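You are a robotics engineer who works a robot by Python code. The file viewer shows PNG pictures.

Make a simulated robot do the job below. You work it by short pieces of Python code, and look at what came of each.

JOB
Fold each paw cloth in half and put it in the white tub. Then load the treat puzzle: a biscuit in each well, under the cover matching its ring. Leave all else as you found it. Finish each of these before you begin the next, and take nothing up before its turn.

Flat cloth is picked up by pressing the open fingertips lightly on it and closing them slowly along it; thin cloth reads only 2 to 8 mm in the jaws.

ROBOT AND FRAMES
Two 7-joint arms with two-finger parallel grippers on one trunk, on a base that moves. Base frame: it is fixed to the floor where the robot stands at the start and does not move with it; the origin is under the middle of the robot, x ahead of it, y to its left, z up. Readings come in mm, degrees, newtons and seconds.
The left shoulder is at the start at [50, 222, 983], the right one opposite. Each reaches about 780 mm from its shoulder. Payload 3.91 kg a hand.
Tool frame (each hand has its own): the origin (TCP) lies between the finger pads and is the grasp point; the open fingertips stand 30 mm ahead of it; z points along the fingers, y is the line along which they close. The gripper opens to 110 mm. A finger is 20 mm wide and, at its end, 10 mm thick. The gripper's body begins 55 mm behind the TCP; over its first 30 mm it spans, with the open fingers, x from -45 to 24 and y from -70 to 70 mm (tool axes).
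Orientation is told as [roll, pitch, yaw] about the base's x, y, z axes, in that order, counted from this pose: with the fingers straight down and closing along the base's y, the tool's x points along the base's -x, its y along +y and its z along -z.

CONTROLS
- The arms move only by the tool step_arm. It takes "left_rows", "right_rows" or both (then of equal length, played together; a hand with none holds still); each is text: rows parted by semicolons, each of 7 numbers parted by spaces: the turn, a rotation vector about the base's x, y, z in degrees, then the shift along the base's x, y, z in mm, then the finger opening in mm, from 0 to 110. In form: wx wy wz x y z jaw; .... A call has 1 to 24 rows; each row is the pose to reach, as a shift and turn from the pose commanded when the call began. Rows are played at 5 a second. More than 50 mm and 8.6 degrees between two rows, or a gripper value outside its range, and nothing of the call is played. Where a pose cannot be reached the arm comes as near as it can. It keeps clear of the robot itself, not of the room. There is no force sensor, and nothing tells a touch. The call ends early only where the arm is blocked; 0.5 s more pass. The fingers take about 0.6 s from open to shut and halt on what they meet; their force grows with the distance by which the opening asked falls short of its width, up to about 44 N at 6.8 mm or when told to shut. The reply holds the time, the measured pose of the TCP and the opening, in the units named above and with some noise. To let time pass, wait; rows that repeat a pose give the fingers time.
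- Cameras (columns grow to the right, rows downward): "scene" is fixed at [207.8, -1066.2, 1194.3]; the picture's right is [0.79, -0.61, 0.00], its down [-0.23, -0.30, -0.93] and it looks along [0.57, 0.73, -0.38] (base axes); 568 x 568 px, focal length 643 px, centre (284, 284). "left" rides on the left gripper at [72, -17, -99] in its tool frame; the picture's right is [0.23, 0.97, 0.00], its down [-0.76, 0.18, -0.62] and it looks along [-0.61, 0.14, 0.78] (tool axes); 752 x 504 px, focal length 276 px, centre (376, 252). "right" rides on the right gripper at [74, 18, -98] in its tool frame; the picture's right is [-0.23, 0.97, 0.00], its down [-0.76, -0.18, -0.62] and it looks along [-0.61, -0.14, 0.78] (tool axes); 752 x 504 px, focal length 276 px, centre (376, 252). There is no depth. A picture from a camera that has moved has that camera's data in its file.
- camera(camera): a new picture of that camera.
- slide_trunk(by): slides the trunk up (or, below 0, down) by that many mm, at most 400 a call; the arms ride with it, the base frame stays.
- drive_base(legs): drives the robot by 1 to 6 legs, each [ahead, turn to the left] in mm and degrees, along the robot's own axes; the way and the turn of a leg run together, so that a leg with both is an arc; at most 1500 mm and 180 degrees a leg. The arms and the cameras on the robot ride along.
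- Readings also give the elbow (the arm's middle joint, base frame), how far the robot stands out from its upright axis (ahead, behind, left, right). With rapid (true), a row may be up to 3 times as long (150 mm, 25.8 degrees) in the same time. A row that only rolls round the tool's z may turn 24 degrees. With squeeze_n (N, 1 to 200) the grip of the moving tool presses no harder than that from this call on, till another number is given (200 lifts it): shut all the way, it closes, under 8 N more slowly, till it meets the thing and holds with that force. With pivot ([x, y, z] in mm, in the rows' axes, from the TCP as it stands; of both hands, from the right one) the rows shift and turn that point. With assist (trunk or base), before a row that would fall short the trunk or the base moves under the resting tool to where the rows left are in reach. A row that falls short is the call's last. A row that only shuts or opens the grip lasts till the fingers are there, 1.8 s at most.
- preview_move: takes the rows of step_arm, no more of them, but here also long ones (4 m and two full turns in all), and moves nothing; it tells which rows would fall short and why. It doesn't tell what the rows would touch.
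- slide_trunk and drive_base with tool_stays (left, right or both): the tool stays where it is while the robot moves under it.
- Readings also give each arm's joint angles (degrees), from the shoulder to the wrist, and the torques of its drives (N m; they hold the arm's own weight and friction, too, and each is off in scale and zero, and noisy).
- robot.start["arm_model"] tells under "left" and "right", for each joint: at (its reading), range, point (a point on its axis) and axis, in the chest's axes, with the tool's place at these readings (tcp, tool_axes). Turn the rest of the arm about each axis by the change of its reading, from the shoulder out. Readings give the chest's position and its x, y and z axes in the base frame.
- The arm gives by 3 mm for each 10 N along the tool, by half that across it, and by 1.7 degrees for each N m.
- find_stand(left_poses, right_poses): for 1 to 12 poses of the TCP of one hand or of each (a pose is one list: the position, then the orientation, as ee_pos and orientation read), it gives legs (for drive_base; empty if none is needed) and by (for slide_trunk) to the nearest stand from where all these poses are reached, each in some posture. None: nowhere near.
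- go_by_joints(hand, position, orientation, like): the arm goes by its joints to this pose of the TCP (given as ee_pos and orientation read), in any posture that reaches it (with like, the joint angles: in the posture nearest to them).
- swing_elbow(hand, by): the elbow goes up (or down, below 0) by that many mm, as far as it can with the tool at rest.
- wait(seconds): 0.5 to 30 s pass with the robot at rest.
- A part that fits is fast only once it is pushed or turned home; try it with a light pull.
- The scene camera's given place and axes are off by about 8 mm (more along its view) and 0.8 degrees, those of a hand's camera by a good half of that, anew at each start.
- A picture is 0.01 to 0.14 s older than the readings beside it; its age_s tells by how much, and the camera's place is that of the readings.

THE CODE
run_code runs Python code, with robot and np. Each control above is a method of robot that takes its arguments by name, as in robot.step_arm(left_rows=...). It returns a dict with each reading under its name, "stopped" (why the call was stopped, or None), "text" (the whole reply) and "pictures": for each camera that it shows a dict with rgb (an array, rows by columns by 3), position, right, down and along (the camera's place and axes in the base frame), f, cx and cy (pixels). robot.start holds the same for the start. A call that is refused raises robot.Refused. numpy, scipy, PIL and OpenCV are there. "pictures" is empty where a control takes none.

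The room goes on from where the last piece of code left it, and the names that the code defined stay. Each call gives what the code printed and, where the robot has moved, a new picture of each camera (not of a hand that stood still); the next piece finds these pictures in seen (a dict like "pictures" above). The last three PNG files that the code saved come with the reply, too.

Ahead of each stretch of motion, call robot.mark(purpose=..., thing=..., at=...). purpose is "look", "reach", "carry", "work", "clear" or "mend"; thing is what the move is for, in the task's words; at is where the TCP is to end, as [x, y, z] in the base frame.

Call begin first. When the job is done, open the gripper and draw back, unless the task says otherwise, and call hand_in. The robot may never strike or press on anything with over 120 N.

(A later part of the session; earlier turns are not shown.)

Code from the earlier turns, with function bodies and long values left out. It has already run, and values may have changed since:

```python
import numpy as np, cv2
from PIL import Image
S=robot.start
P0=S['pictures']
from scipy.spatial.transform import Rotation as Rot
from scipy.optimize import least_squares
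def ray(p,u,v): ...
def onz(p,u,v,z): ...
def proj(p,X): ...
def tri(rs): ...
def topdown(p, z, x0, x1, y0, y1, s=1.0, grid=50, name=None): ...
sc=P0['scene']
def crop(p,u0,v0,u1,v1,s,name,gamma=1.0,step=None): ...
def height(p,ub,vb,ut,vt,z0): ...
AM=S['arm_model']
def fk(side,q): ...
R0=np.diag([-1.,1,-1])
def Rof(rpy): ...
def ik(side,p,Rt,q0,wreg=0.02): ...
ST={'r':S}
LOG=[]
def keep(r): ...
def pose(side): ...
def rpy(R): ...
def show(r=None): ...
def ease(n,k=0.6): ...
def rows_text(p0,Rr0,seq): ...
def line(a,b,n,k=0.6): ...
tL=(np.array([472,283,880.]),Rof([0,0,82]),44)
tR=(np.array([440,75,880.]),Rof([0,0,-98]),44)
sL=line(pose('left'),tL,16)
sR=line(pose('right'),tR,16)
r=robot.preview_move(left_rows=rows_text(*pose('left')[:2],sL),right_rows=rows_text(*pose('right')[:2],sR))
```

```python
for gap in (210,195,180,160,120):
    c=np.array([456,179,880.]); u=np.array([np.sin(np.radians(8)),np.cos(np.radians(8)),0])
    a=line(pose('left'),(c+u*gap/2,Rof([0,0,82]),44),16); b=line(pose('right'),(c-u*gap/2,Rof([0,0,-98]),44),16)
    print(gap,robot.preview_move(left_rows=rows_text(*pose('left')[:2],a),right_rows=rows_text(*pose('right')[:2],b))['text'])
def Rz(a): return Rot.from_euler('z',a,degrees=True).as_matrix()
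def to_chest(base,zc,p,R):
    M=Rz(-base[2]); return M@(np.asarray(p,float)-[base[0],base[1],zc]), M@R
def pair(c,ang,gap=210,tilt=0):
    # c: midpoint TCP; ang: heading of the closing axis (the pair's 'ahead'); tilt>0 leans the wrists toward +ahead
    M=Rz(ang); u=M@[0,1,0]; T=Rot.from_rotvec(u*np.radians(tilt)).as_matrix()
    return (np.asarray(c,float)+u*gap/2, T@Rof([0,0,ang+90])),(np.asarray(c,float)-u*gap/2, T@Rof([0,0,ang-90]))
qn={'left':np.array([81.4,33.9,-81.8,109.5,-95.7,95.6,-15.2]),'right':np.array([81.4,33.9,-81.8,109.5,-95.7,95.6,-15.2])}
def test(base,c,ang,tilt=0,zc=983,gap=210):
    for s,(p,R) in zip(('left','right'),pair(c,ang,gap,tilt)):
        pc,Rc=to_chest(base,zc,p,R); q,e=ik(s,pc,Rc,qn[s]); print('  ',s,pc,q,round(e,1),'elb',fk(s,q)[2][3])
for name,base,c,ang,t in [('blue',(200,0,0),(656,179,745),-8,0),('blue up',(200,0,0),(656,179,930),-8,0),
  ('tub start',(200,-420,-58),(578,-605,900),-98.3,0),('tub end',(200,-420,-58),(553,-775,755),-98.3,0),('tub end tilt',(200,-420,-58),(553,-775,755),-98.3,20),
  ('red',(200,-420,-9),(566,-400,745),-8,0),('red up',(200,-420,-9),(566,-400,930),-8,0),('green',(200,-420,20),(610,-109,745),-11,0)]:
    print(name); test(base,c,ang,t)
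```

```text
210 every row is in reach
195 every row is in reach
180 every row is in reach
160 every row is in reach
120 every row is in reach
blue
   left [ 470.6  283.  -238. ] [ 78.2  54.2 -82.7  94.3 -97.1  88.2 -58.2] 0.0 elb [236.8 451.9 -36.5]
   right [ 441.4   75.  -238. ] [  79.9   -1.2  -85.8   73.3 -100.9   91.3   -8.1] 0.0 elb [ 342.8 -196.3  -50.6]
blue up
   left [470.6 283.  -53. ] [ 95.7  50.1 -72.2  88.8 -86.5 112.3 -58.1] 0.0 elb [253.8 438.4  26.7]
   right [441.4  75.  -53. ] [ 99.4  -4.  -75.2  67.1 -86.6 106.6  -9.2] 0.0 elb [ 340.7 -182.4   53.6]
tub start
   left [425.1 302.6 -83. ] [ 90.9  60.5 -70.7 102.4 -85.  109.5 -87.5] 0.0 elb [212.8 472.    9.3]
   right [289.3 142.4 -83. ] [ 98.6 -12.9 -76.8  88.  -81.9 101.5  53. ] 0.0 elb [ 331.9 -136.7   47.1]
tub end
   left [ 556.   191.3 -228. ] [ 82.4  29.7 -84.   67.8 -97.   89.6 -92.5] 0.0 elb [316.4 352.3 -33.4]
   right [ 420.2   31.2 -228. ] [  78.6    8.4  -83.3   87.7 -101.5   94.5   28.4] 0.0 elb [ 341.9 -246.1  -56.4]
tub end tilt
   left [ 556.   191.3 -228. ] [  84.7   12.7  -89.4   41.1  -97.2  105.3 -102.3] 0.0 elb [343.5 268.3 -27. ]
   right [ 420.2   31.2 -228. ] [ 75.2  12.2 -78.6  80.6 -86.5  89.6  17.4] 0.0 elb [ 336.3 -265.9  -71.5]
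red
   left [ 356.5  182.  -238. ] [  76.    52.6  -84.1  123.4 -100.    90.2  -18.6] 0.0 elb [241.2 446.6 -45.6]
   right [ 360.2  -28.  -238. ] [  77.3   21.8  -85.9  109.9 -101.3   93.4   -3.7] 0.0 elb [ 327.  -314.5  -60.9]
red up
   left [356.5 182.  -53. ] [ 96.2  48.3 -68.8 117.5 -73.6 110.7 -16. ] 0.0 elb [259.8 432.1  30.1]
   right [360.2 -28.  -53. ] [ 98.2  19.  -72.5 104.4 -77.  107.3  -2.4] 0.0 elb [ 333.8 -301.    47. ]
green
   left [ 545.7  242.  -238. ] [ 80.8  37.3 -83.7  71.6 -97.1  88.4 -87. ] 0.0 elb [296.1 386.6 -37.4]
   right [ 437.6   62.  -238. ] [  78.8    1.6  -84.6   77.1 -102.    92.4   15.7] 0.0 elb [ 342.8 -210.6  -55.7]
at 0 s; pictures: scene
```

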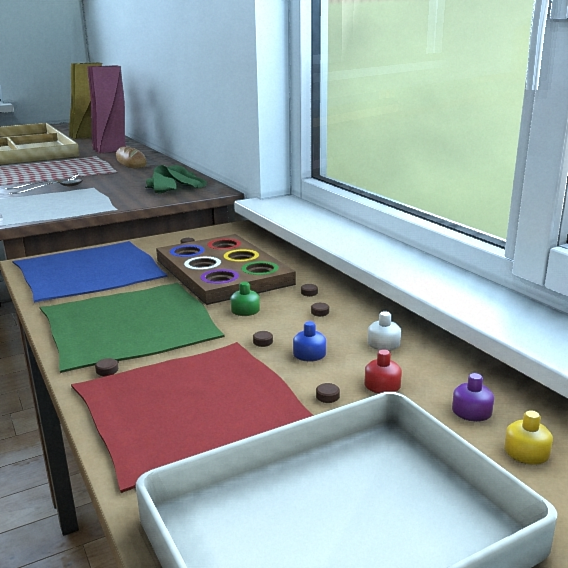

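```python
def play(L=None,R=None,start=None,**kw):
    a={}
    st=start or {}
    if L is not None: a['left_rows']=rows_text(*(st.get('left') or pose('left'))[:2],L)
    if R is not None: a['right_rows']=rows_text(*(st.get('right') or pose('right'))[:2],R)
    r=keep(robot.step_arm(**a,**kw))
    if r['stopped']: print('STOPPED',r['stopped']); print(r['text'])
    return r
(pl,Rl),(pr,Rr)=pair((456,179,880),-8,250)
robot.mark(purpose='reach',thing='blue paw cloth',at=[672,283,745])
r=play(line(pose('left'),(pl,Rl,44),16),line(pose('right'),(pr,Rr,44),16))
show(); print(r['text']); print(r['pictures'].keys())
```

```text
t 4.1 stopped None base [2.5, -0.9, 0.1] chest [0.0, 0.0, 983.1]
  left [473.5, 303.2, 880.1] [0.0, 0.0, 82.0] w 44.2 q [97.4, 55.0, -84.2, 90.8, -85.5, 101.9, -61.5] elb [235.0, 454.0, 1009.0]
  right [438.7, 55.4, 879.8] [-0.1, -0.2, -98.0] w 44.2 q [103.8, 2.4, -91.7, 76.0, -76.2, 92.4, -8.3] elb [340.0, -215.0, 1054.0]
time: 4.1
left_ee_pos: [473.5, 303.2, 880.1]
left_orientation: [0.0, 0.0, 82.0]
left_gripper_width: 44.2
left_joint angles: [97.4, 55.0, -84.2, 90.8, -85.5, 101.9, -61.5]
left_joint torques: [10.93, -0.59, 5.54, -0.41, 0.03, -0.05, -0.06]
left_elbow: [235.0, 454.0, 1009.0]
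right_ee_pos: [438.7, 55.4, 879.8]
right_orientation: [-0.1, -0.2, -98.0]
right_gripper_width: 44.2
right_joint angles: [103.8, 2.4, -91.7, 76.0, -76.2, 92.4, -8.3]
right_joint torques: [10.58, 2.54, 6.85, -0.61, 0.04, 0.02, -0.04]
right_elbow: [340.0, -215.0, 1054.0]
left joints allow a turn about the tool's z of: [110.0, -230.0]
right joints allow a turn about the tool's z of: [210.0, -160.0]
trunk travel left (down, up): [-225.0, 257.0]
robot x, y, heading: [2.5, -0.9, 0.1]
stands out: [530.0, 290.0, 520.0, 290.0]
chest position: [0.0, 0.0, 983.1]
chest axes: [[1.0, 0.0, 0.0], [0.0, 1.0, 0.0], [0.0, 0.0, 1.0]]
dict_keys([])
at 4 s; pictures: scene, right, left
```

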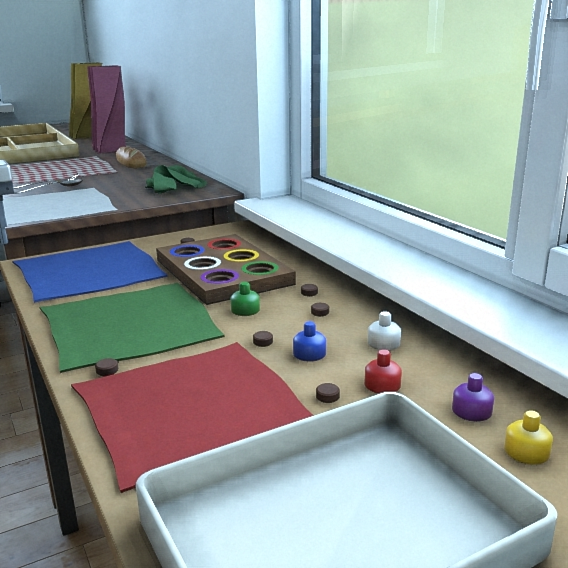

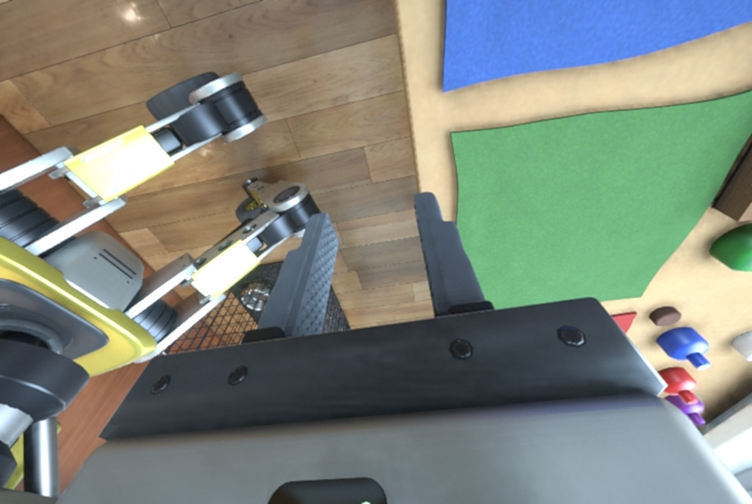

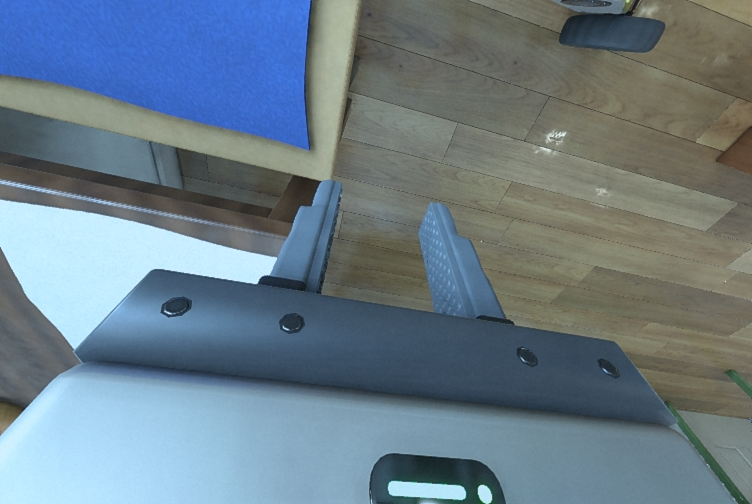

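```python
PICS=[dict(P0)]
PICS.append(dict(seen)); P1=PICS[-1]
def big(p,name,s=2): Image.fromarray(p['rgb']).resize((p['rgb'].shape[1]*s,p['rgb'].shape[0]*s),Image.LANCZOS).save(name)
big(P1['right'],'r1.png')
topdown(P1['right'],0,-900,900,-1800,500,0.6,grid=100,name='floorR.png')
topdown(P1['left'],0,-900,900,0,1800,0.6,grid=100,name='floorL.png')
pr=P1['right']
for k,(u,v) in {'Lknee':(262,115),'Rknee':(312,205),'torso front L':(60,262),'torso front R':(158,348),'hip':(140,275),'shoulder':(88,375)}.items():
    print(k,[onz(pr,u,v,z) for z in (400,600,700,800,900)])
```

```text
Lknee [array([216.5,  88.8, 400. ]), array([303.1, 101.8, 600. ]), array([346.3, 108.3, 700. ]), array([389.6, 114.8, 800. ]), array([432.9, 121.4, 900. ])]
Rknee [array([ 209.5, -118. ,  400. ]), array([298.4, -33.5, 600. ]), array([342.9,   8.7, 700. ]), array([387.4,  50.9, 800. ]), array([431.9,  93.1, 900. ])]
torso front L [array([-532.,  -23.,  400.]), array([-186.9,   28.6,  600. ]), array([-14.3,  54.5, 700. ]), array([158.2,  80.3, 800. ]), array([330.8, 106.1, 900. ])]
torso front R [array([-626.6, -441.1,  400. ]), array([-248.8, -245. ,  600. ]), array([ -59.9, -147. ,  700. ]), array([129., -49., 800.]), array([317.9,  49.1, 900. ])]
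hip [array([-367.1, -139.7,  400. ]), array([-79. , -47.7, 600. ]), array([ 65.1,  -1.8, 700. ]), array([209.2,  44.2, 800. ]), array([353.3,  90.2, 900. ])]
shoulder [array([-1066.8,  -487.4,   400. ]), array([-536.9, -275.3,  600. ]), array([-272. , -169.3,  700. ]), array([ -7.1, -63.3, 800. ]), array([257.8,  42.7, 900. ])]
at 4 s; pictures: r1.png, floorR.png, floorL.png
```

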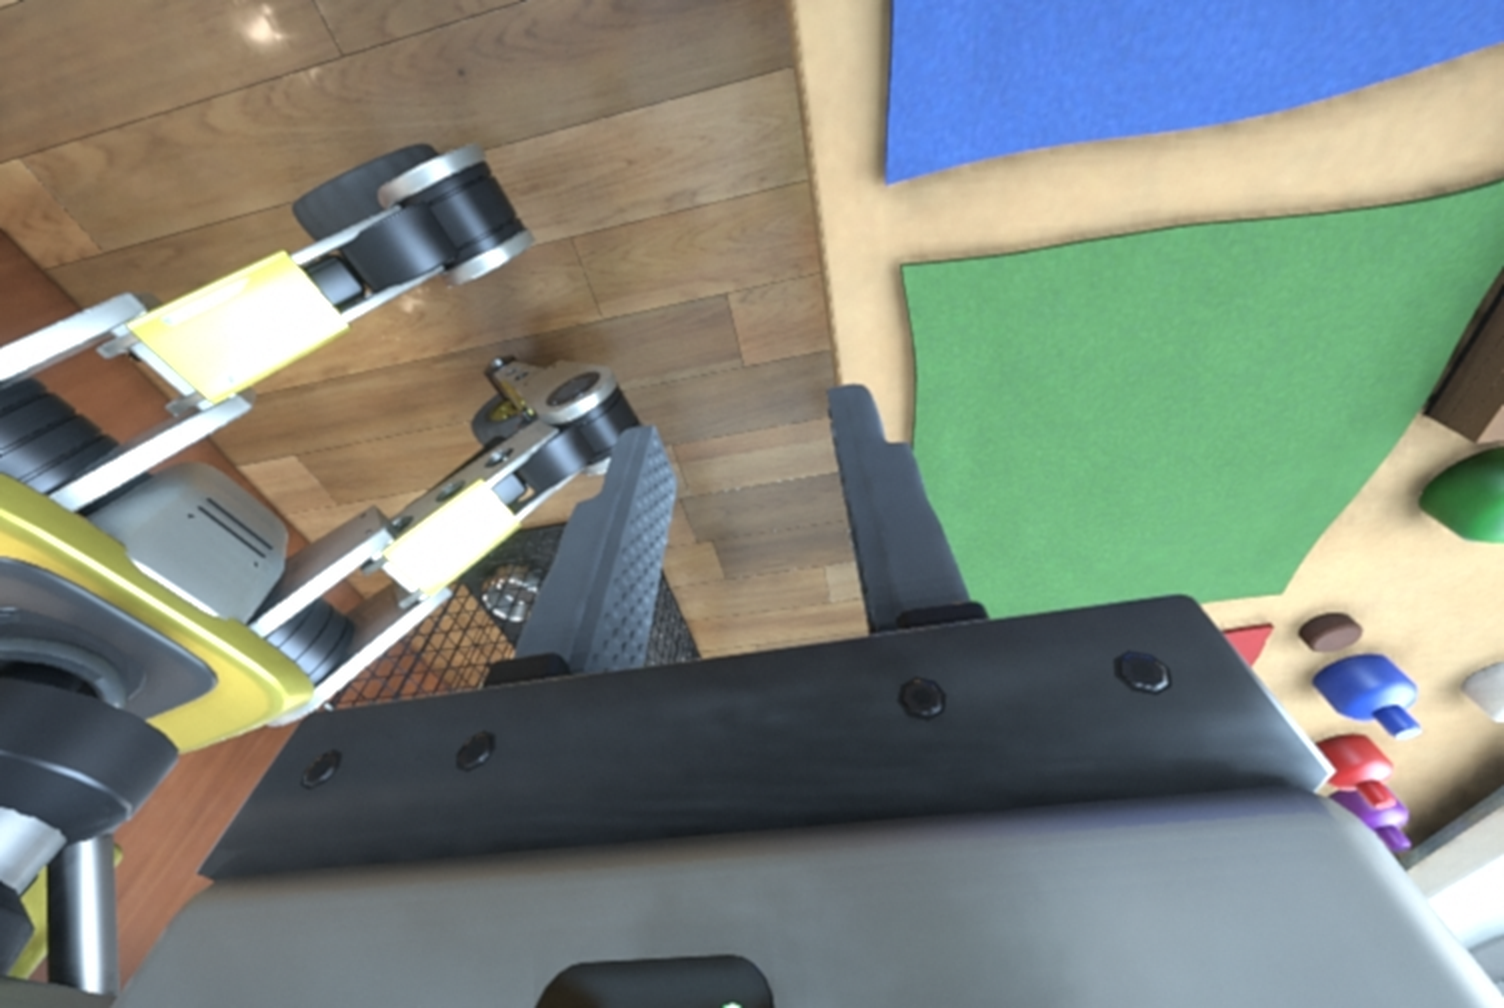

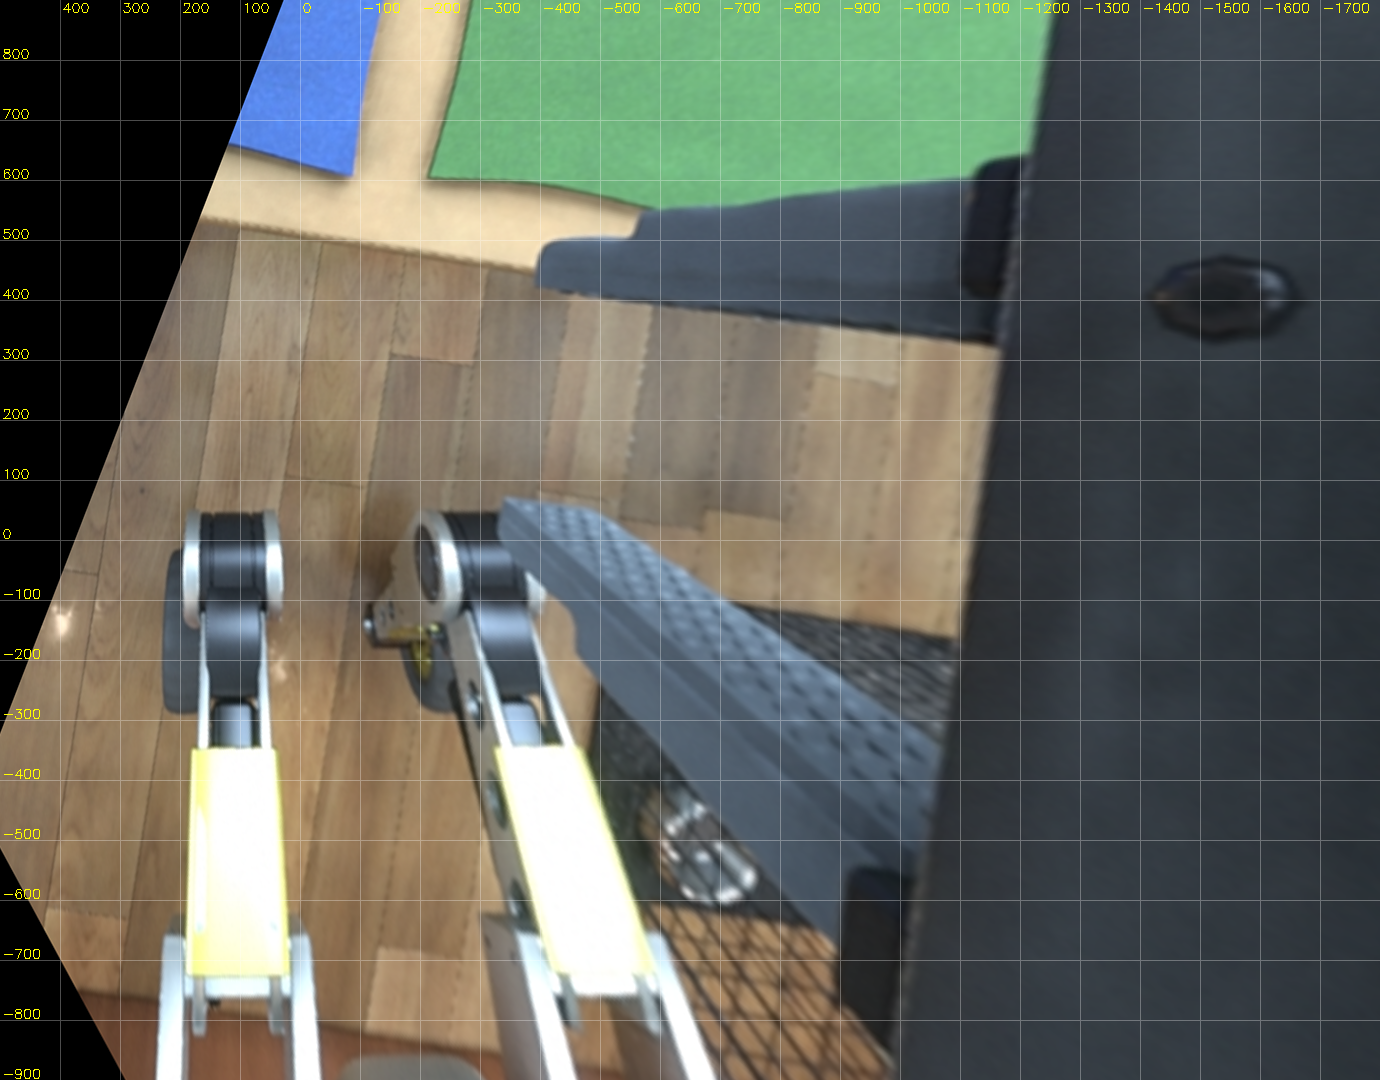

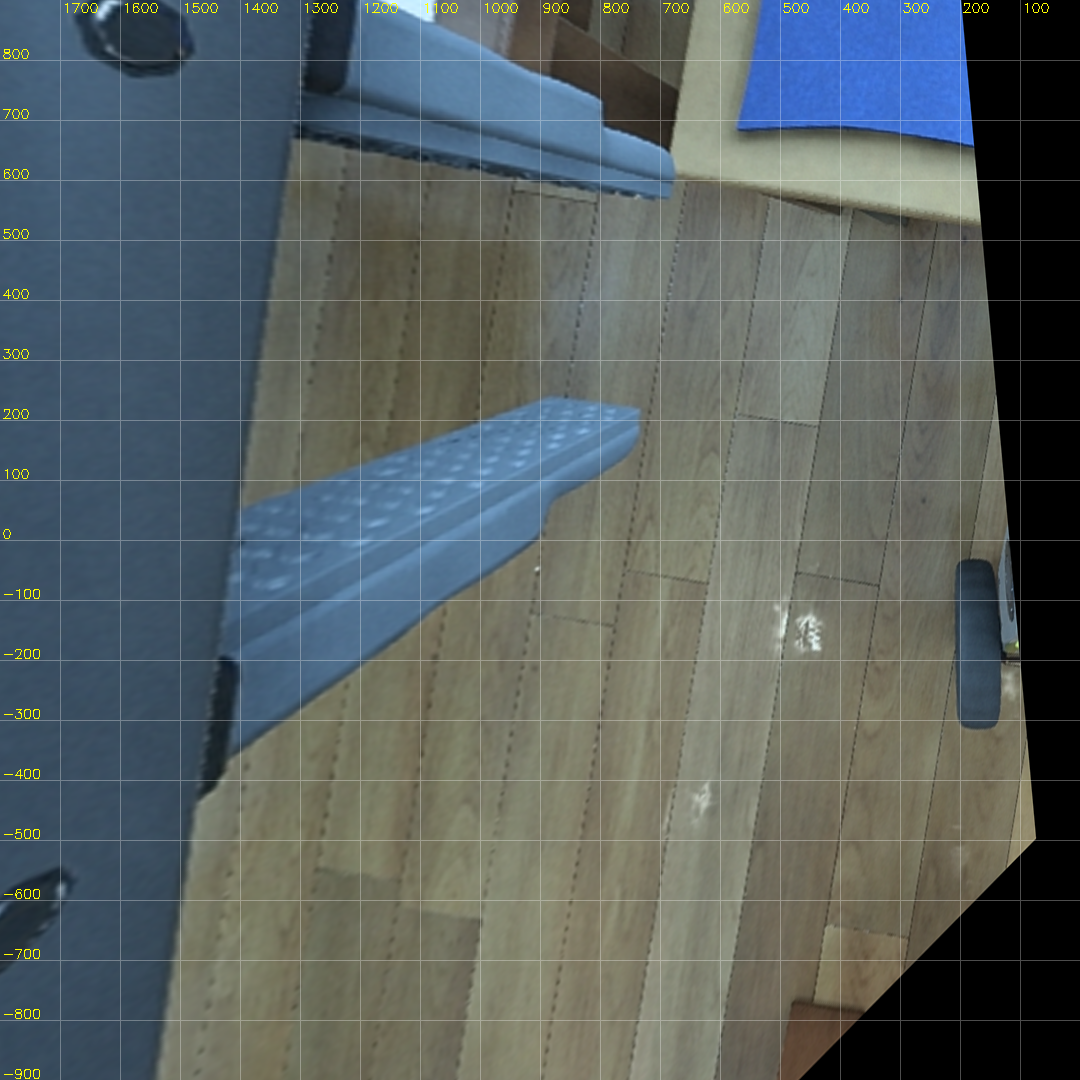

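```python
robot.mark(purpose='reach',thing='blue paw cloth',at=[672,283,745])
r=keep(robot.drive_base(legs=[[175,0]])); show()
```

```text
t 5.7 stopped None base [175.8, -2.4, 0.2] chest [176.3, 0.2, 983.1]
  left [648.7, 304.9, 879.9] [0.0, 0.0, 82.2] w 44.2 q [97.4, 55.0, -84.2, 90.8, -85.5, 101.9, -61.5] elb [410.0, 455.0, 1009.0]
  right [614.7, 57.1, 879.8] [-0.2, -0.1, -97.8] w 44.2 q [103.8, 2.4, -91.7, 76.0, -76.2, 92.4, -8.3] elb [517.0, -213.0, 1054.0]
at 6 s; pictures: scene, right, left
```

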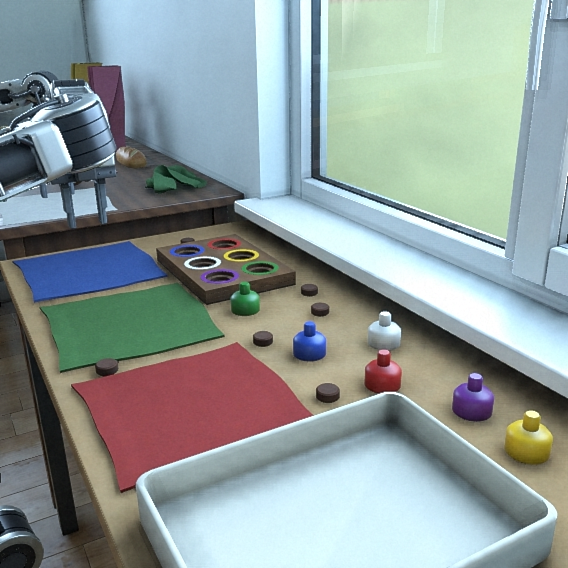

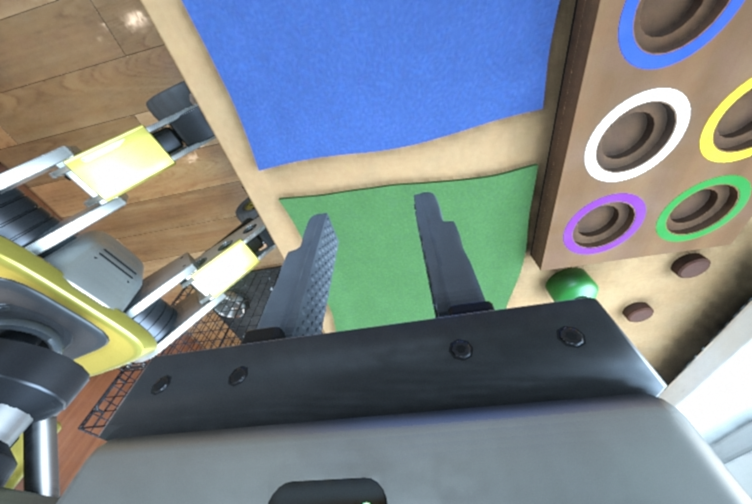

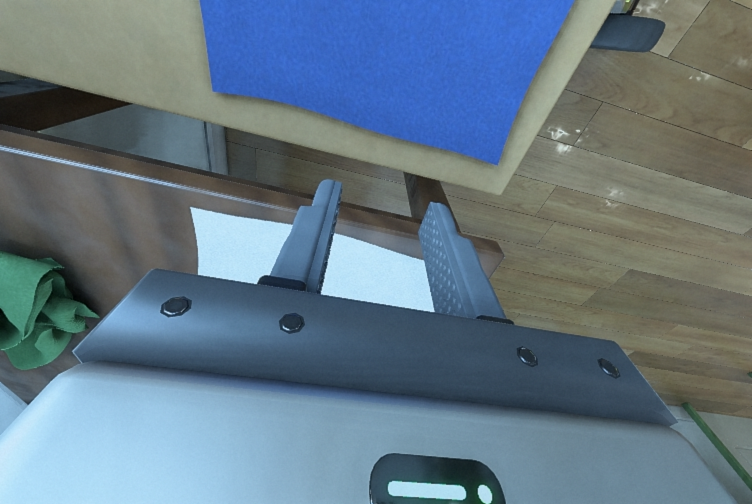

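```python
PICS.append(dict(seen)); P2=PICS[-1]
def sheet(items,name,h=10,s=9,cols=6):
    tiles=[]
    for lab,p,(u,v) in items:
        M=np.array([[1/s,0,u-h-0.5+0.5/s],[0,1/s,v-h-0.5+0.5/s]],np.float32)
        t=cv2.warpAffine(p['rgb'],M,(2*h*s,2*h*s),flags=cv2.INTER_CUBIC|cv2.WARP_INVERSE_MAP)
        c=h*s
        for d in (-1,1):
            cv2.line(t,(c+d*6,c),(c+d*30,c),(255,255,0),1); cv2.line(t,(c,c+d*6),(c,c+d*30),(255,255,0),1)
        cv2.putText(t,lab,(3,12),0,0.42,(255,255,255),1); tiles.append(cv2.copyMakeBorder(t,1,1,1,1,cv2.BORDER_CONSTANT))
    while len(tiles)%cols: tiles.append(np.zeros_like(tiles[0]))
    Image.fromarray(np.vstack([np.hstack(tiles[i:i+cols]) for i in range(0,len(tiles),cols)])).save(name)
OBS=[ # point, picture set, camera, u, v
('rn+',0,'scene',214/3,1155/3),('rn-',0,'scene',362/3,1475/3),('rf+',0,'scene',711/3,1026/3),('gn-',0,'scene',181/3,1113/3),('gn+',0,'scene',121/3,922/3),('gf-',0,'scene',672/3,1006/3),('gf+',0,'scene',533/3,849/3),('bn-',0,'scene',103/3,903/3),('bn+',0,'scene',38/3,786/3),('bf-',0,'scene',501/3,826/3),('bf+',0,'scene',389/3,724/3),
('rn+',0,'right',368.5,224),('gn-',0,'right',407.5,217.5),('gn+',0,'right',611,215.5),('bn-',0,'right',639.5,211),('rn-',0,'right',180,234.5),
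('rn+',0,'left',73,172),('gn-',0,'left',124.5,184.5),('gn+',0,'left',345,261),('bn-',0,'left',370,267.5),
('bn-',1,'right',444,91.5),('gn+',1,'right',451,132.5),('gf-',1,'right',642,296.5),('rf+',1,'right',635.5,312),('bn+',1,'left',310,150.5),
('bn-',2,'right',260,170),('gn+',2,'right',279,198.5),('bf-',2,'right',543,107.5),('gf+',2,'right',538,164),('bn+',2,'left',499,165),('bf+',2,'left',213,91.5)]
sheet([(f'{i} {n} {k}{c[0]}',PICS[k][c],(u,v)) for i,(n,k,c,u,v) in enumerate(OBS)],'sheet.png',cols=8)
crop(P2['scene'],0,50,180,260,6,'c1.png',step=20);
big(P2['right'],'r1.png')
```

```text
at 6 s; pictures: sheet.png, c1.png, r1.png
```

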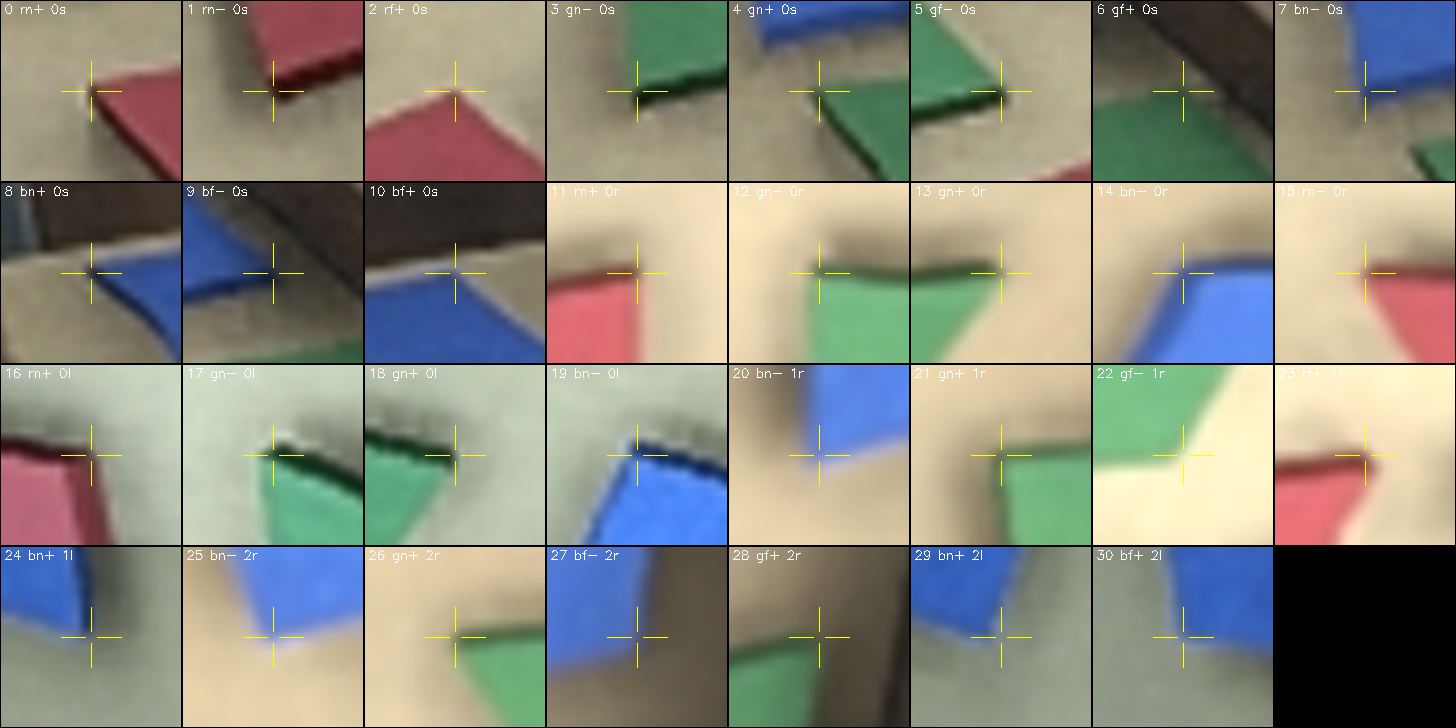

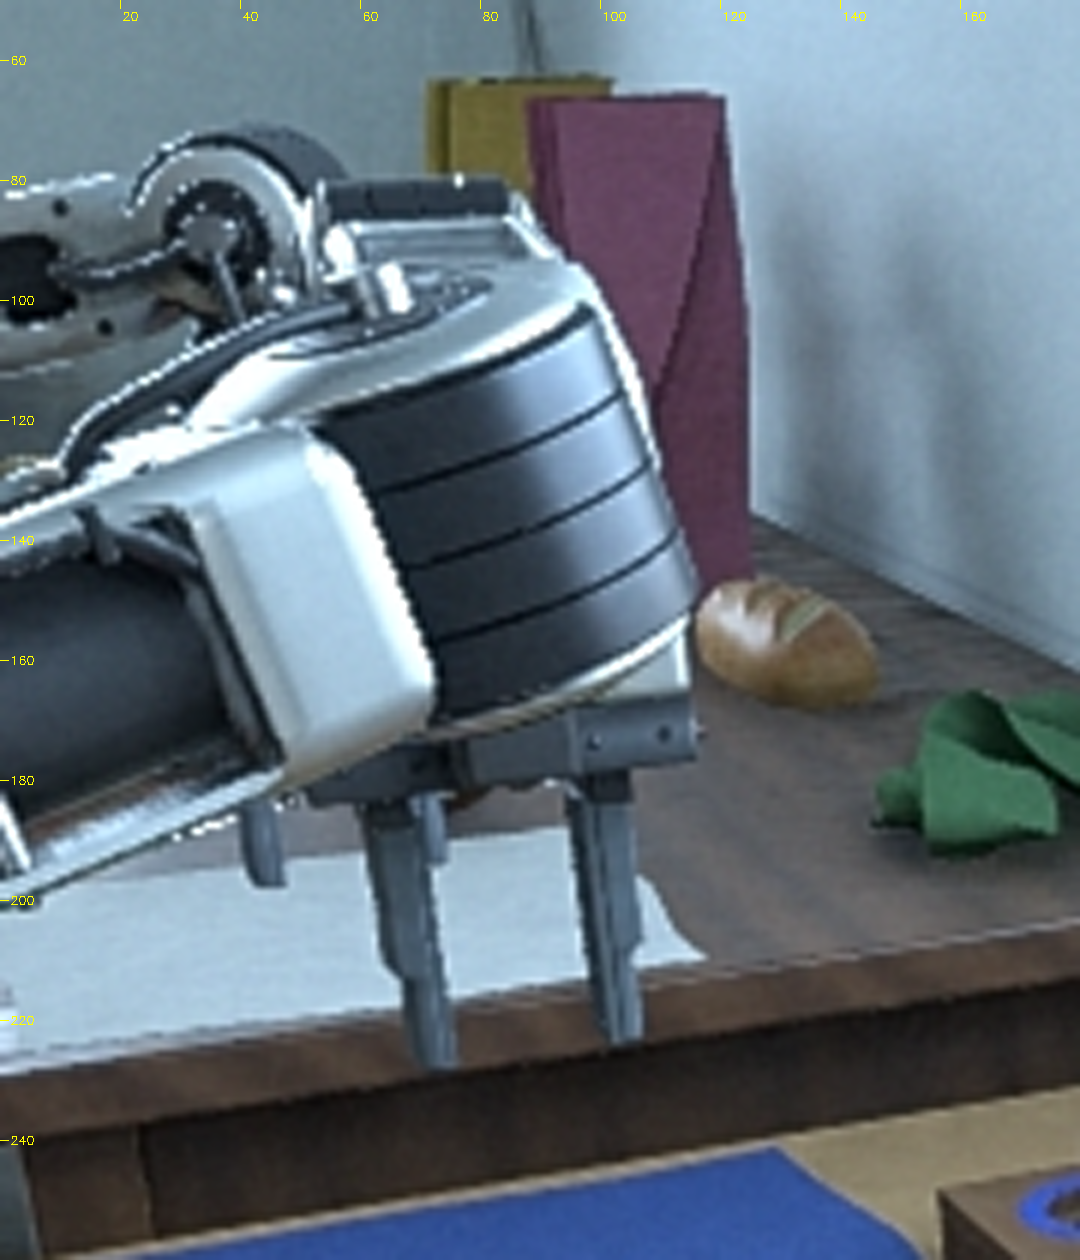

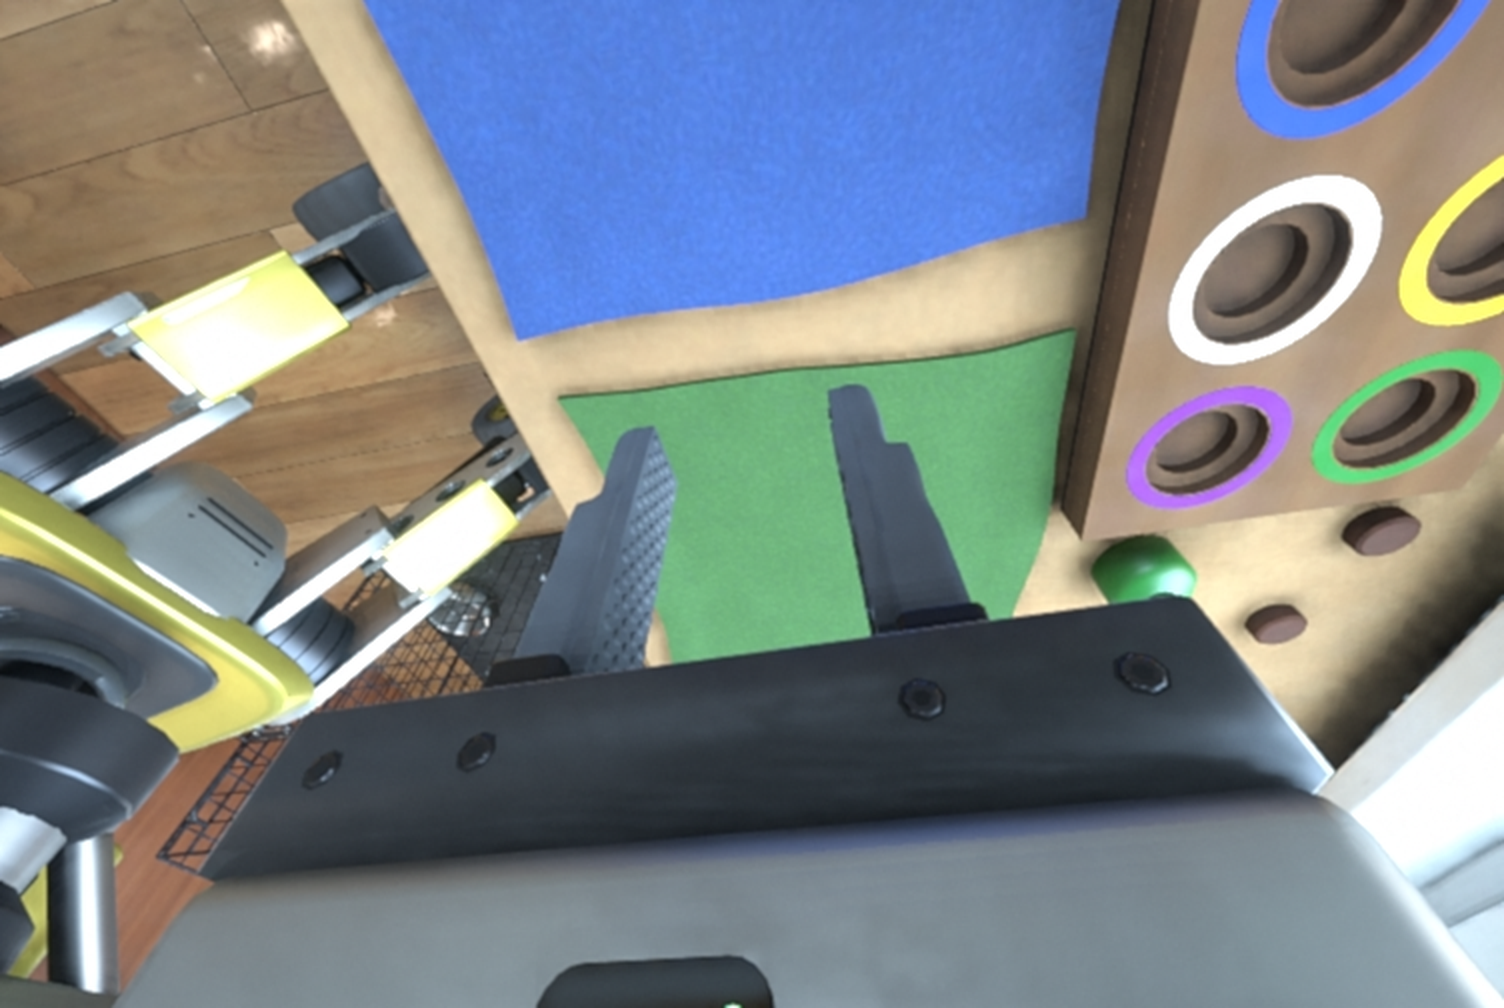

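```python
off=[(0,-.3),(0,-1),(0,0),(0,0),(0,-.2),(.2,0),(.5,0),(0,0),(0,-.2),(0,-.3),(0,0),(.3,.3),(-1,.3),(-.3,.3),(1,.3),(-.3,.3),(-3,1),(-1.5,.5),(-.3,1),(-1,.7),(-.7,1.3),(-.3,.7),(-.3,.7),(1.5,1.3),(-.8,.7),(-.7,1),(0,1.2),(-.2,1),(-.5,.7),(-1.2,.7),(-.5,.7)]
OB=[(n,k,c,u+d[0],v+d[1]) for (n,k,c,u,v),d in zip(OBS,off)]
CAL={c:np.zeros(6) for c in('scene','left','right')}
def fix(p,cam,cal=None):
    x=(cal or CAL)[cam]; A=np.stack([p['right'],p['down'],p['along']],1)
    U,_,Vt=np.linalg.svd(A); A=U@Vt
    B=A@Rot.from_rotvec(np.radians(x[3:])).as_matrix()
    q=dict(p); q['position']=p['position']+A@x[:3]; q['right'],q['down'],q['along']=B.T
    return q
def toolpt(side,v,r=None):
    r=r or ST['r']; return np.array(r[side+'_ee_pos'])+Rof(r[side+'_orientation'])@np.array(v,float)
KNOWN=[(toolpt('right',[0,-27,30]),2,'scene',72.3,227.3),(toolpt('right',[0,27,30]),2,'scene',103,223.2),(toolpt('left',[0,27,30]),2,'scene',44.5,197.2),(toolpt('left',[0,-27,30]),2,'scene',72,193.5)]
def ba(OB,KNOWN,planes,init,extra=None,verbose=True):
    names=sorted({o[0] for o in OB}); pl=sorted(set(planes.values())); sets=sorted({(o[1],o[2]) for o in OB if o[2]!='scene'})
    x0=np.r_[np.concatenate([CAL[c] for c in('scene','left','right')]),[init[p] for p in pl],np.concatenate([init[n] for n in names]),np.zeros(6*len(sets))]
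    def unpack(x):
        cal={c:x[6*i:6*i+6] for i,c in enumerate(('scene','left','right'))}
        z=dict(zip(pl,x[18:18+len(pl)])); o=18+len(pl)
        X={n:x[o+3*i:o+3*i+3] for i,n in enumerate(names)}; o+=3*len(names)
        E={s:x[o+6*i:o+6*i+6] for i,s in enumerate(sets)}
        return cal,z,X,E
    def f(x):
        cal,z,X,E=unpack(x); res=[]; cache={}
        def cam(k,c):
            if (k,c) not in cache: cache[k,c]=fix(PICS[k][c],c,{c:cal[c]+E.get((k,c),0)})
            return cache[k,c]
        for n,k,c,u,v in OB: res+=list((proj(cam(k,c),X[n])-(u,v))/0.6)
        for Xk,k,c,u,v in KNOWN: res+=list((proj(cam(k,c),Xk)-(u,v))/0.9)
        for n in names:
            if n in planes: res.append((X[n][2]-z[planes[n]])/0.3)
        res+=list(cal['scene']/[6,6,10,.6,.6,.6])
        for c in('left','right'): res+=list(cal[c]/[3,3,4,.35,.35,.35])
        for s in sets: res+=list(E[s]/[.6,.6,.6,.1,.1,.1])
        if extra: res+=extra(cal,z,X)
        return np.array(res)
    r=least_squares(f,x0); cal,z,X,E=unpack(r.x)
    sd=np.sqrt(np.diag(np.linalg.pinv(r.jac.T@r.jac)))
    if verbose:
        print('rms',np.sqrt(np.mean(r.fun[:2*len(OB)]**2))*0.6,'known',r.fun[2*len(OB):2*len(OB)+2*len(KNOWN)]*.9)
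        for c in cal: print(c,np.round(cal[c],2).tolist())
        print(z,'sd',sd[18:18+len(pl)])
        e=np.abs(r.fun[:2*len(OB)]).reshape(-1,2).max(1)*.6
        print('worst',[(OB[i][:3],round(e[i],1)) for i in np.argsort(-e)[:5]])
    return cal,z,X
init={'cloth':716.}
for n,k,c,u,v in OB: init[n]=onz(PICS[k][c],u,v,716)
planes={o[0]:'cloth' for o in OB}
cal,zz,X=ba(OB,KNOWN,planes,init)
for n in X: print(n,X[n])
CAL.update(cal)
for side,k,w in(('right',2,44.2),('left',2,44.2)):
    p=fix(PICS[k][side],side)
    print(side,[proj(p,toolpt(side,[xx,s*(w/2+t),30])) for s in(-1,1) for t in (0,10) for xx in (10,)])
crop(P2['right'],290,180,460,260,8,'c1.png',step=10);crop(P2['left'],300,165,470,245,8,'c2.png',step=10);
```

```text
rms 0.255140536037055 known [ 1.1  0.2  0.2 -0.4  0.9  0.2 -0.6  0.4]
scene [-6.33, -4.33, 13.3, -0.19, -0.35, 0.65]
left [-1.51, -1.21, 1.58, 0.07, -0.06, -0.23]
right [0.11, -2.81, 0.94, 0.04, -0.26, -0.27]
{'cloth': np.float64(723.7908613537484)} sd [1.1]
worst [(('bn-', 0, 'left'), np.float64(0.7)), (('gn+', 0, 'left'), np.float64(0.6)), (('rf+', 0, 'scene'), np.float64(0.6)), (('bn-', 2, 'right'), np.float64(0.6)), (('bf-', 0, 'scene'), np.float64(0.5))]
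bf+ [786.  279.7 723.8]
bf- [753.   35.7 723.8]
bn+ [535.  316.7 723.8]
bn- [502.4  73.6 724. ]
gf+ [748.6 -13.5 723.7]
gf- [ 697.5 -257.9  723.7]
gn+ [501.8  40.7 723.7]
gn- [ 449.2 -204.   723.7]
rf+ [ 698.1 -293.2  723.9]
rn+ [ 447.3 -252.4  723.9]
rn- [ 408.5 -498.7  723.7]
right [array([330.5, 211.1]), array([312.6, 214.7]), array([414.1, 193.9]), array([434. , 189.8])]
left [array([340.3, 188.6]), array([320.2, 184.3]), array([424.1, 206.7]), array([442.1, 210.6])]
at 6 s; pictures: c1.png, c2.png
```

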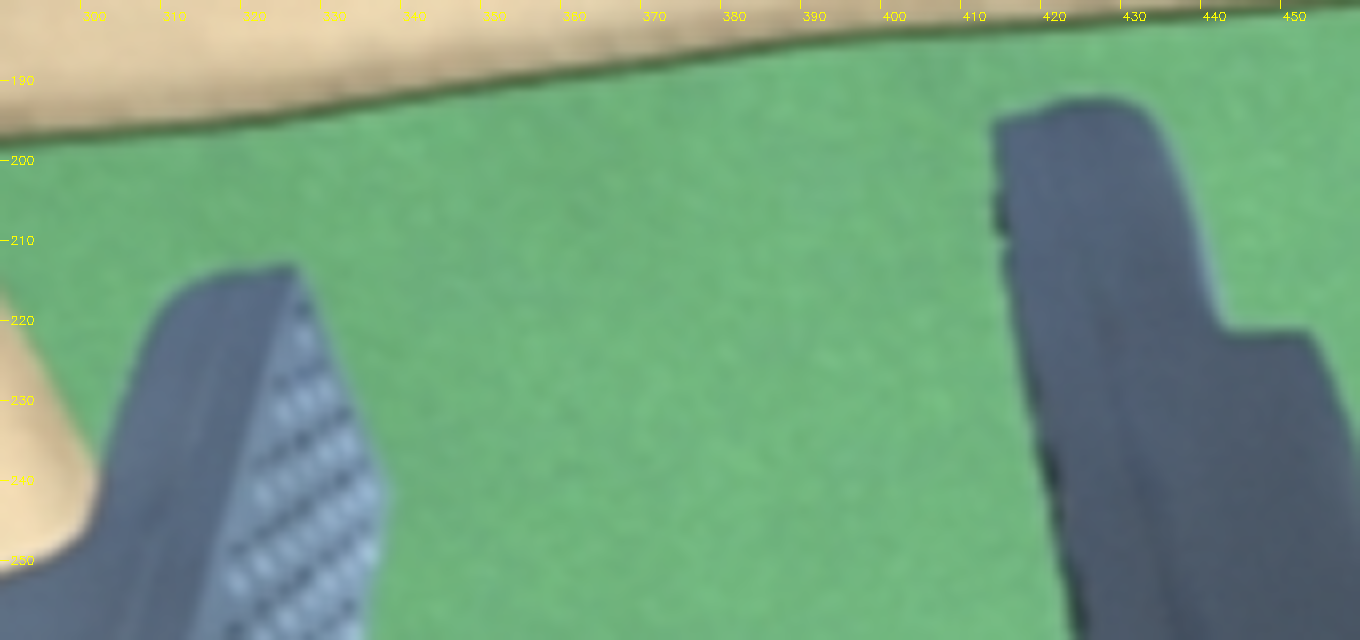

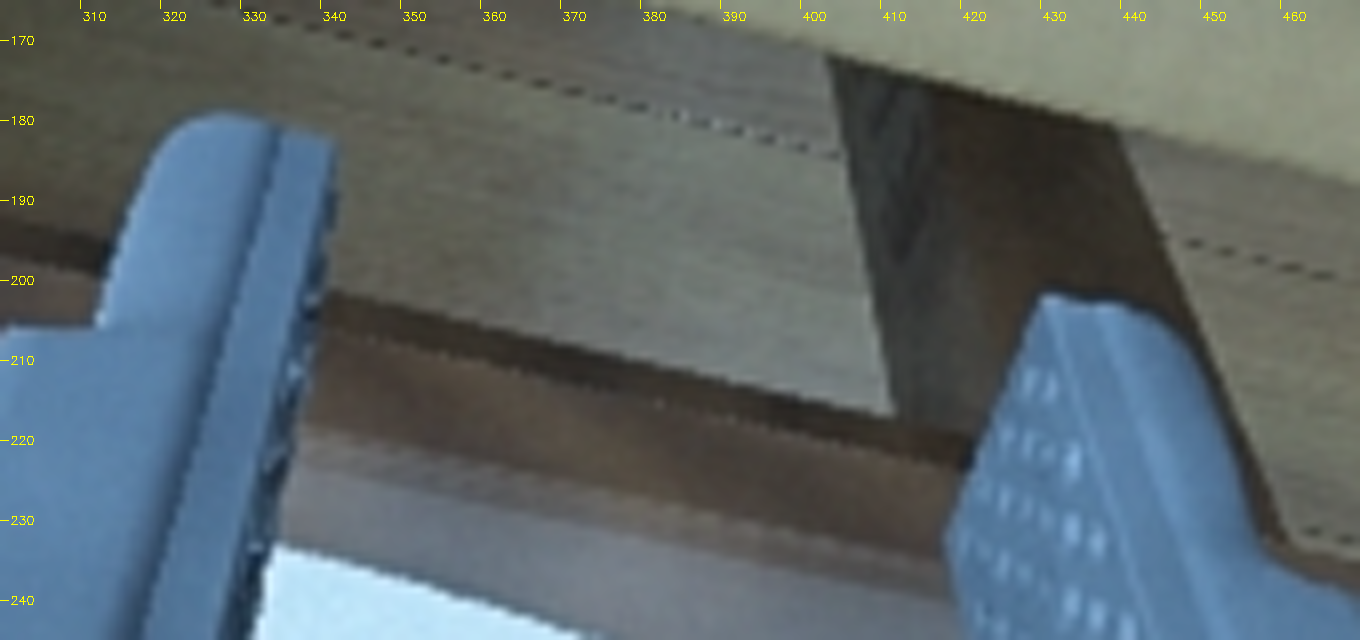

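```python
PAD=[(0,'right',110.1,1,-1,270,225),(0,'right',110.1,-1,-1,284.5,251.5),(0,'right',110.1,1,1,482.3,180.5),
     (0,'left',110.1,1,-1,274,168.3),(0,'left',110.1,1,1,489,215.3),(0,'left',110.1,-1,1,474,244),
     (2,'right',44.2,1,-1,327,212.5),(2,'right',44.2,1,1,413.8,195),(2,'right',44.2,-1,-1,338.7,241.5),
     (2,'left',44.2,1,-1,342,182.3),(2,'left',44.2,1,1,430.3,201.3),(2,'left',44.2,-1,1,418,232)]
RD={0:S,2:ST['r']}
def padres(cal,g):
    out=[]
    for k,c,w,sx,sy,u,v in PAD:
        out+=list(proj(fix(PICS[k][c],c,cal),toolpt(c,[sx*g[0],sy*(w/2+g[1]),g[2]],RD[k]))-(u,v))
    return out
init.update(X); init['padgeom']=np.array([10,0,30.])
def extra(cal,z,X):
    g=np.array([z['g0'],z['g1'],z['g2']])
    return list(np.array(padres(cal,g))/1.0)+list((g-[10,0,30])/[1,.5,.7])
planes2=dict(planes); planes2.update({'_a':'g0','_b':'g1','_c':'g2'}); init.update({'g0':10.,'g1':0.,'g2':30.})
cal,zz,X=ba(OB,KNOWN,planes2,init,extra)
print(np.array(padres(cal,[zz['g0'],zz['g1'],zz['g2']])).reshape(-1,2).T)
for n in X: print(n,X[n])
CAL.update(cal); XC=dict(X); ZC=zz['cloth']
a=topdown(fix(P2['right'],'right'),ZC,400,850,-50,380,2,name=None); b=topdown(fix(P2['left'],'left'),ZC,400,850,-50,380,2); c=topdown(fix(P0['scene'],'scene'),ZC,400,850,-50,380,2)
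m=int((380-175)*2); Image.fromarray(np.hstack([np.hstack([b[:,:m],a[:,m:]]),c])).save('top.png')
```

```text
rms 0.27113970120311465 known [ 0.8  0.2  0.  -0.4  0.8  0.2 -0.7  0.4]
scene [-5.58, -3.26, 16.59, -0.14, -0.41, 0.69]
left [-2.99, 1.79, 3.67, 0.34, 0.02, -0.14]
right [1.37, -3.84, 1.61, -0.14, -0.35, -0.27]
{'cloth': np.float64(723.8226674110597), 'g0': np.float64(9.698244490190971), 'g1': np.float64(0.7789195727838226), 'g2': np.float64(29.97531555523687)} sd [0.9 0.2 0.3 0.6]
worst [(('bn-', 0, 'left'), np.float64(0.7)), (('rf+', 0, 'scene'), np.float64(0.6)), (('bf-', 0, 'scene'), np.float64(0.6)), (('gn+', 0, 'left'), np.float64(0.6)), (('bn+', 0, 'scene'), np.float64(0.5))]
[[-0.4  0.5  0.1  1.9  1.9  0.7  0.1 -0.  -0.2 -1.4 -1.9 -1.5]
 [-0.8 -0.   0.1 -0.5 -0.7 -0.8  0.2 -0.   0.2  0.9  1.   0.6]]
bf+ [786.7 282.  723.8]
bf- [752.8  35.4 723.9]
bn+ [535.8 319.1 723.8]
bn- [503.   73.1 724.1]
gf+ [748.5 -13.6 723.8]
gf- [ 697.4 -257.7  723.8]
gn+ [502.4  40.4 723.8]
gn- [ 450.1 -203.5  723.8]
rf+ [ 698.1 -292.9  723.9]
rn+ [ 448.3 -251.7  723.8]
rn- [ 409.5 -498.2  723.7]
at 6 s; pictures: top.png
```

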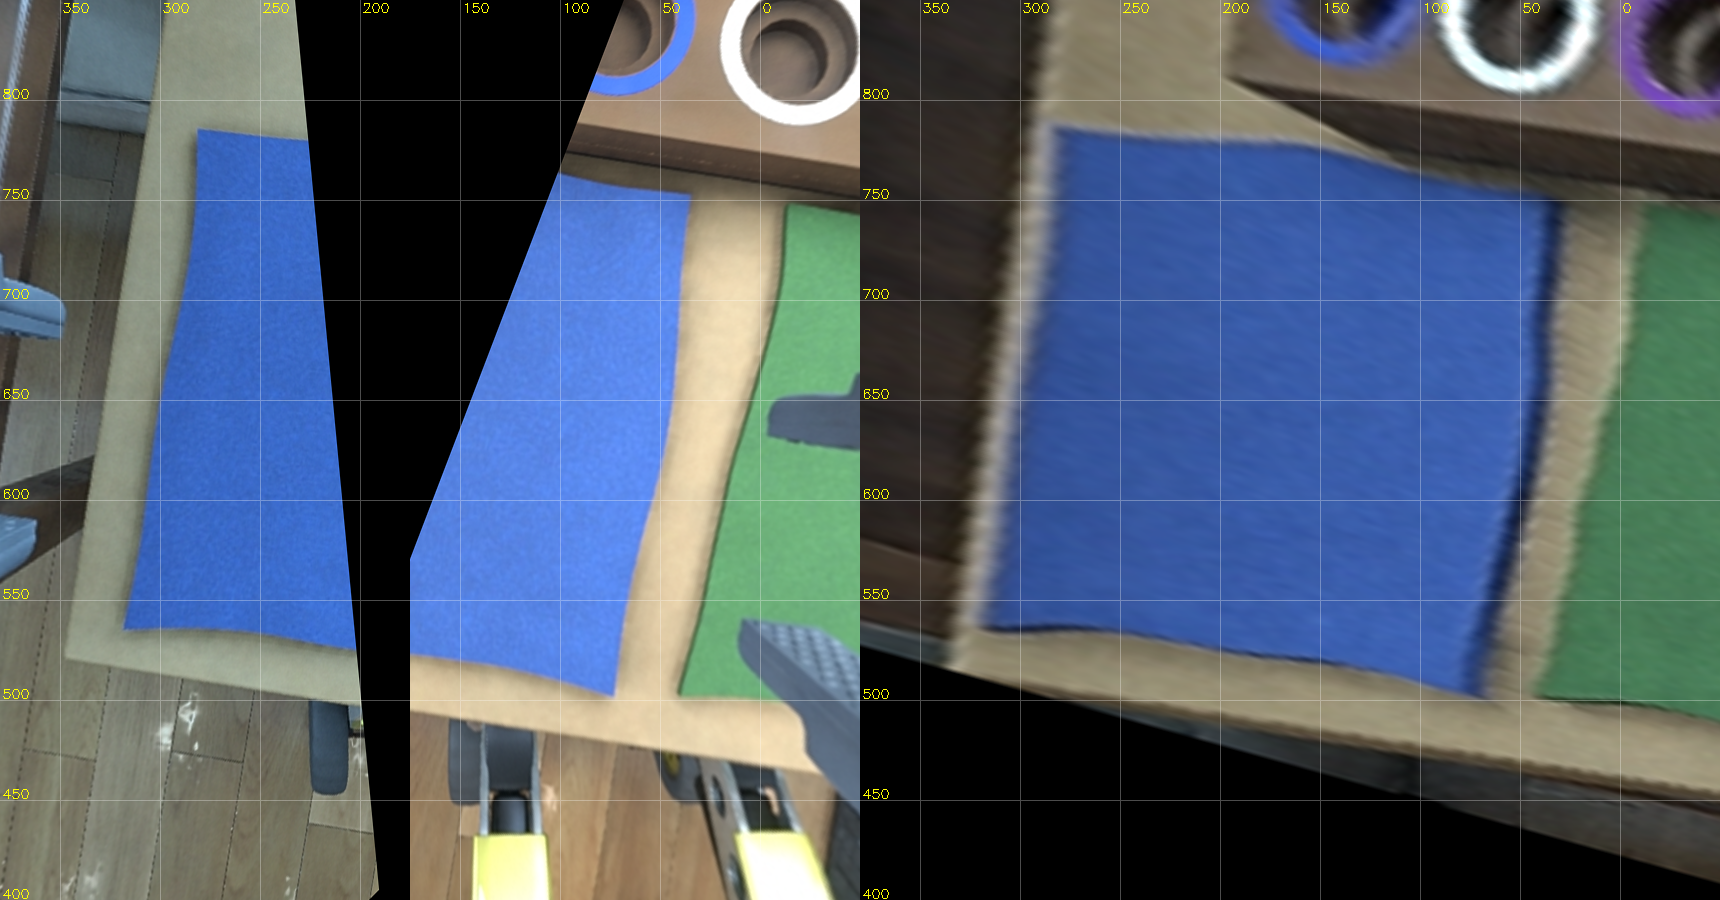

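```python
pl,Rl,_=pose('left'); pr,Rr,_=pose('right'); u=(pl-pr)/np.linalg.norm(pl-pr)
for gap in (215,205,195,185,175,160,140,100):
    b=line(pose('right'),(pl-u*gap,Rr,44),4)
    print(gap,robot.preview_move(right_rows=rows_text(pr,Rr,b))['text'])
```

```text
215 every row is in reach
205 every row is in reach
195 every row is in reach
185 every row is in reach
175 every row is in reach
160 every row is in reach
140 every row is in reach
100 right hand would fall short: row 3, 4 (row 3: joint 2 at its end (1 is at the shoulder); short by 14.0 mm and 0.0 degrees; no clear posture reaches the last pose from here; it does with the tool turned by [30.0, -4.0, 0.0] degrees about the base axes; with assist the robot looks for a place from which the rows are in reach)
at 6 s; pictures: scene
```

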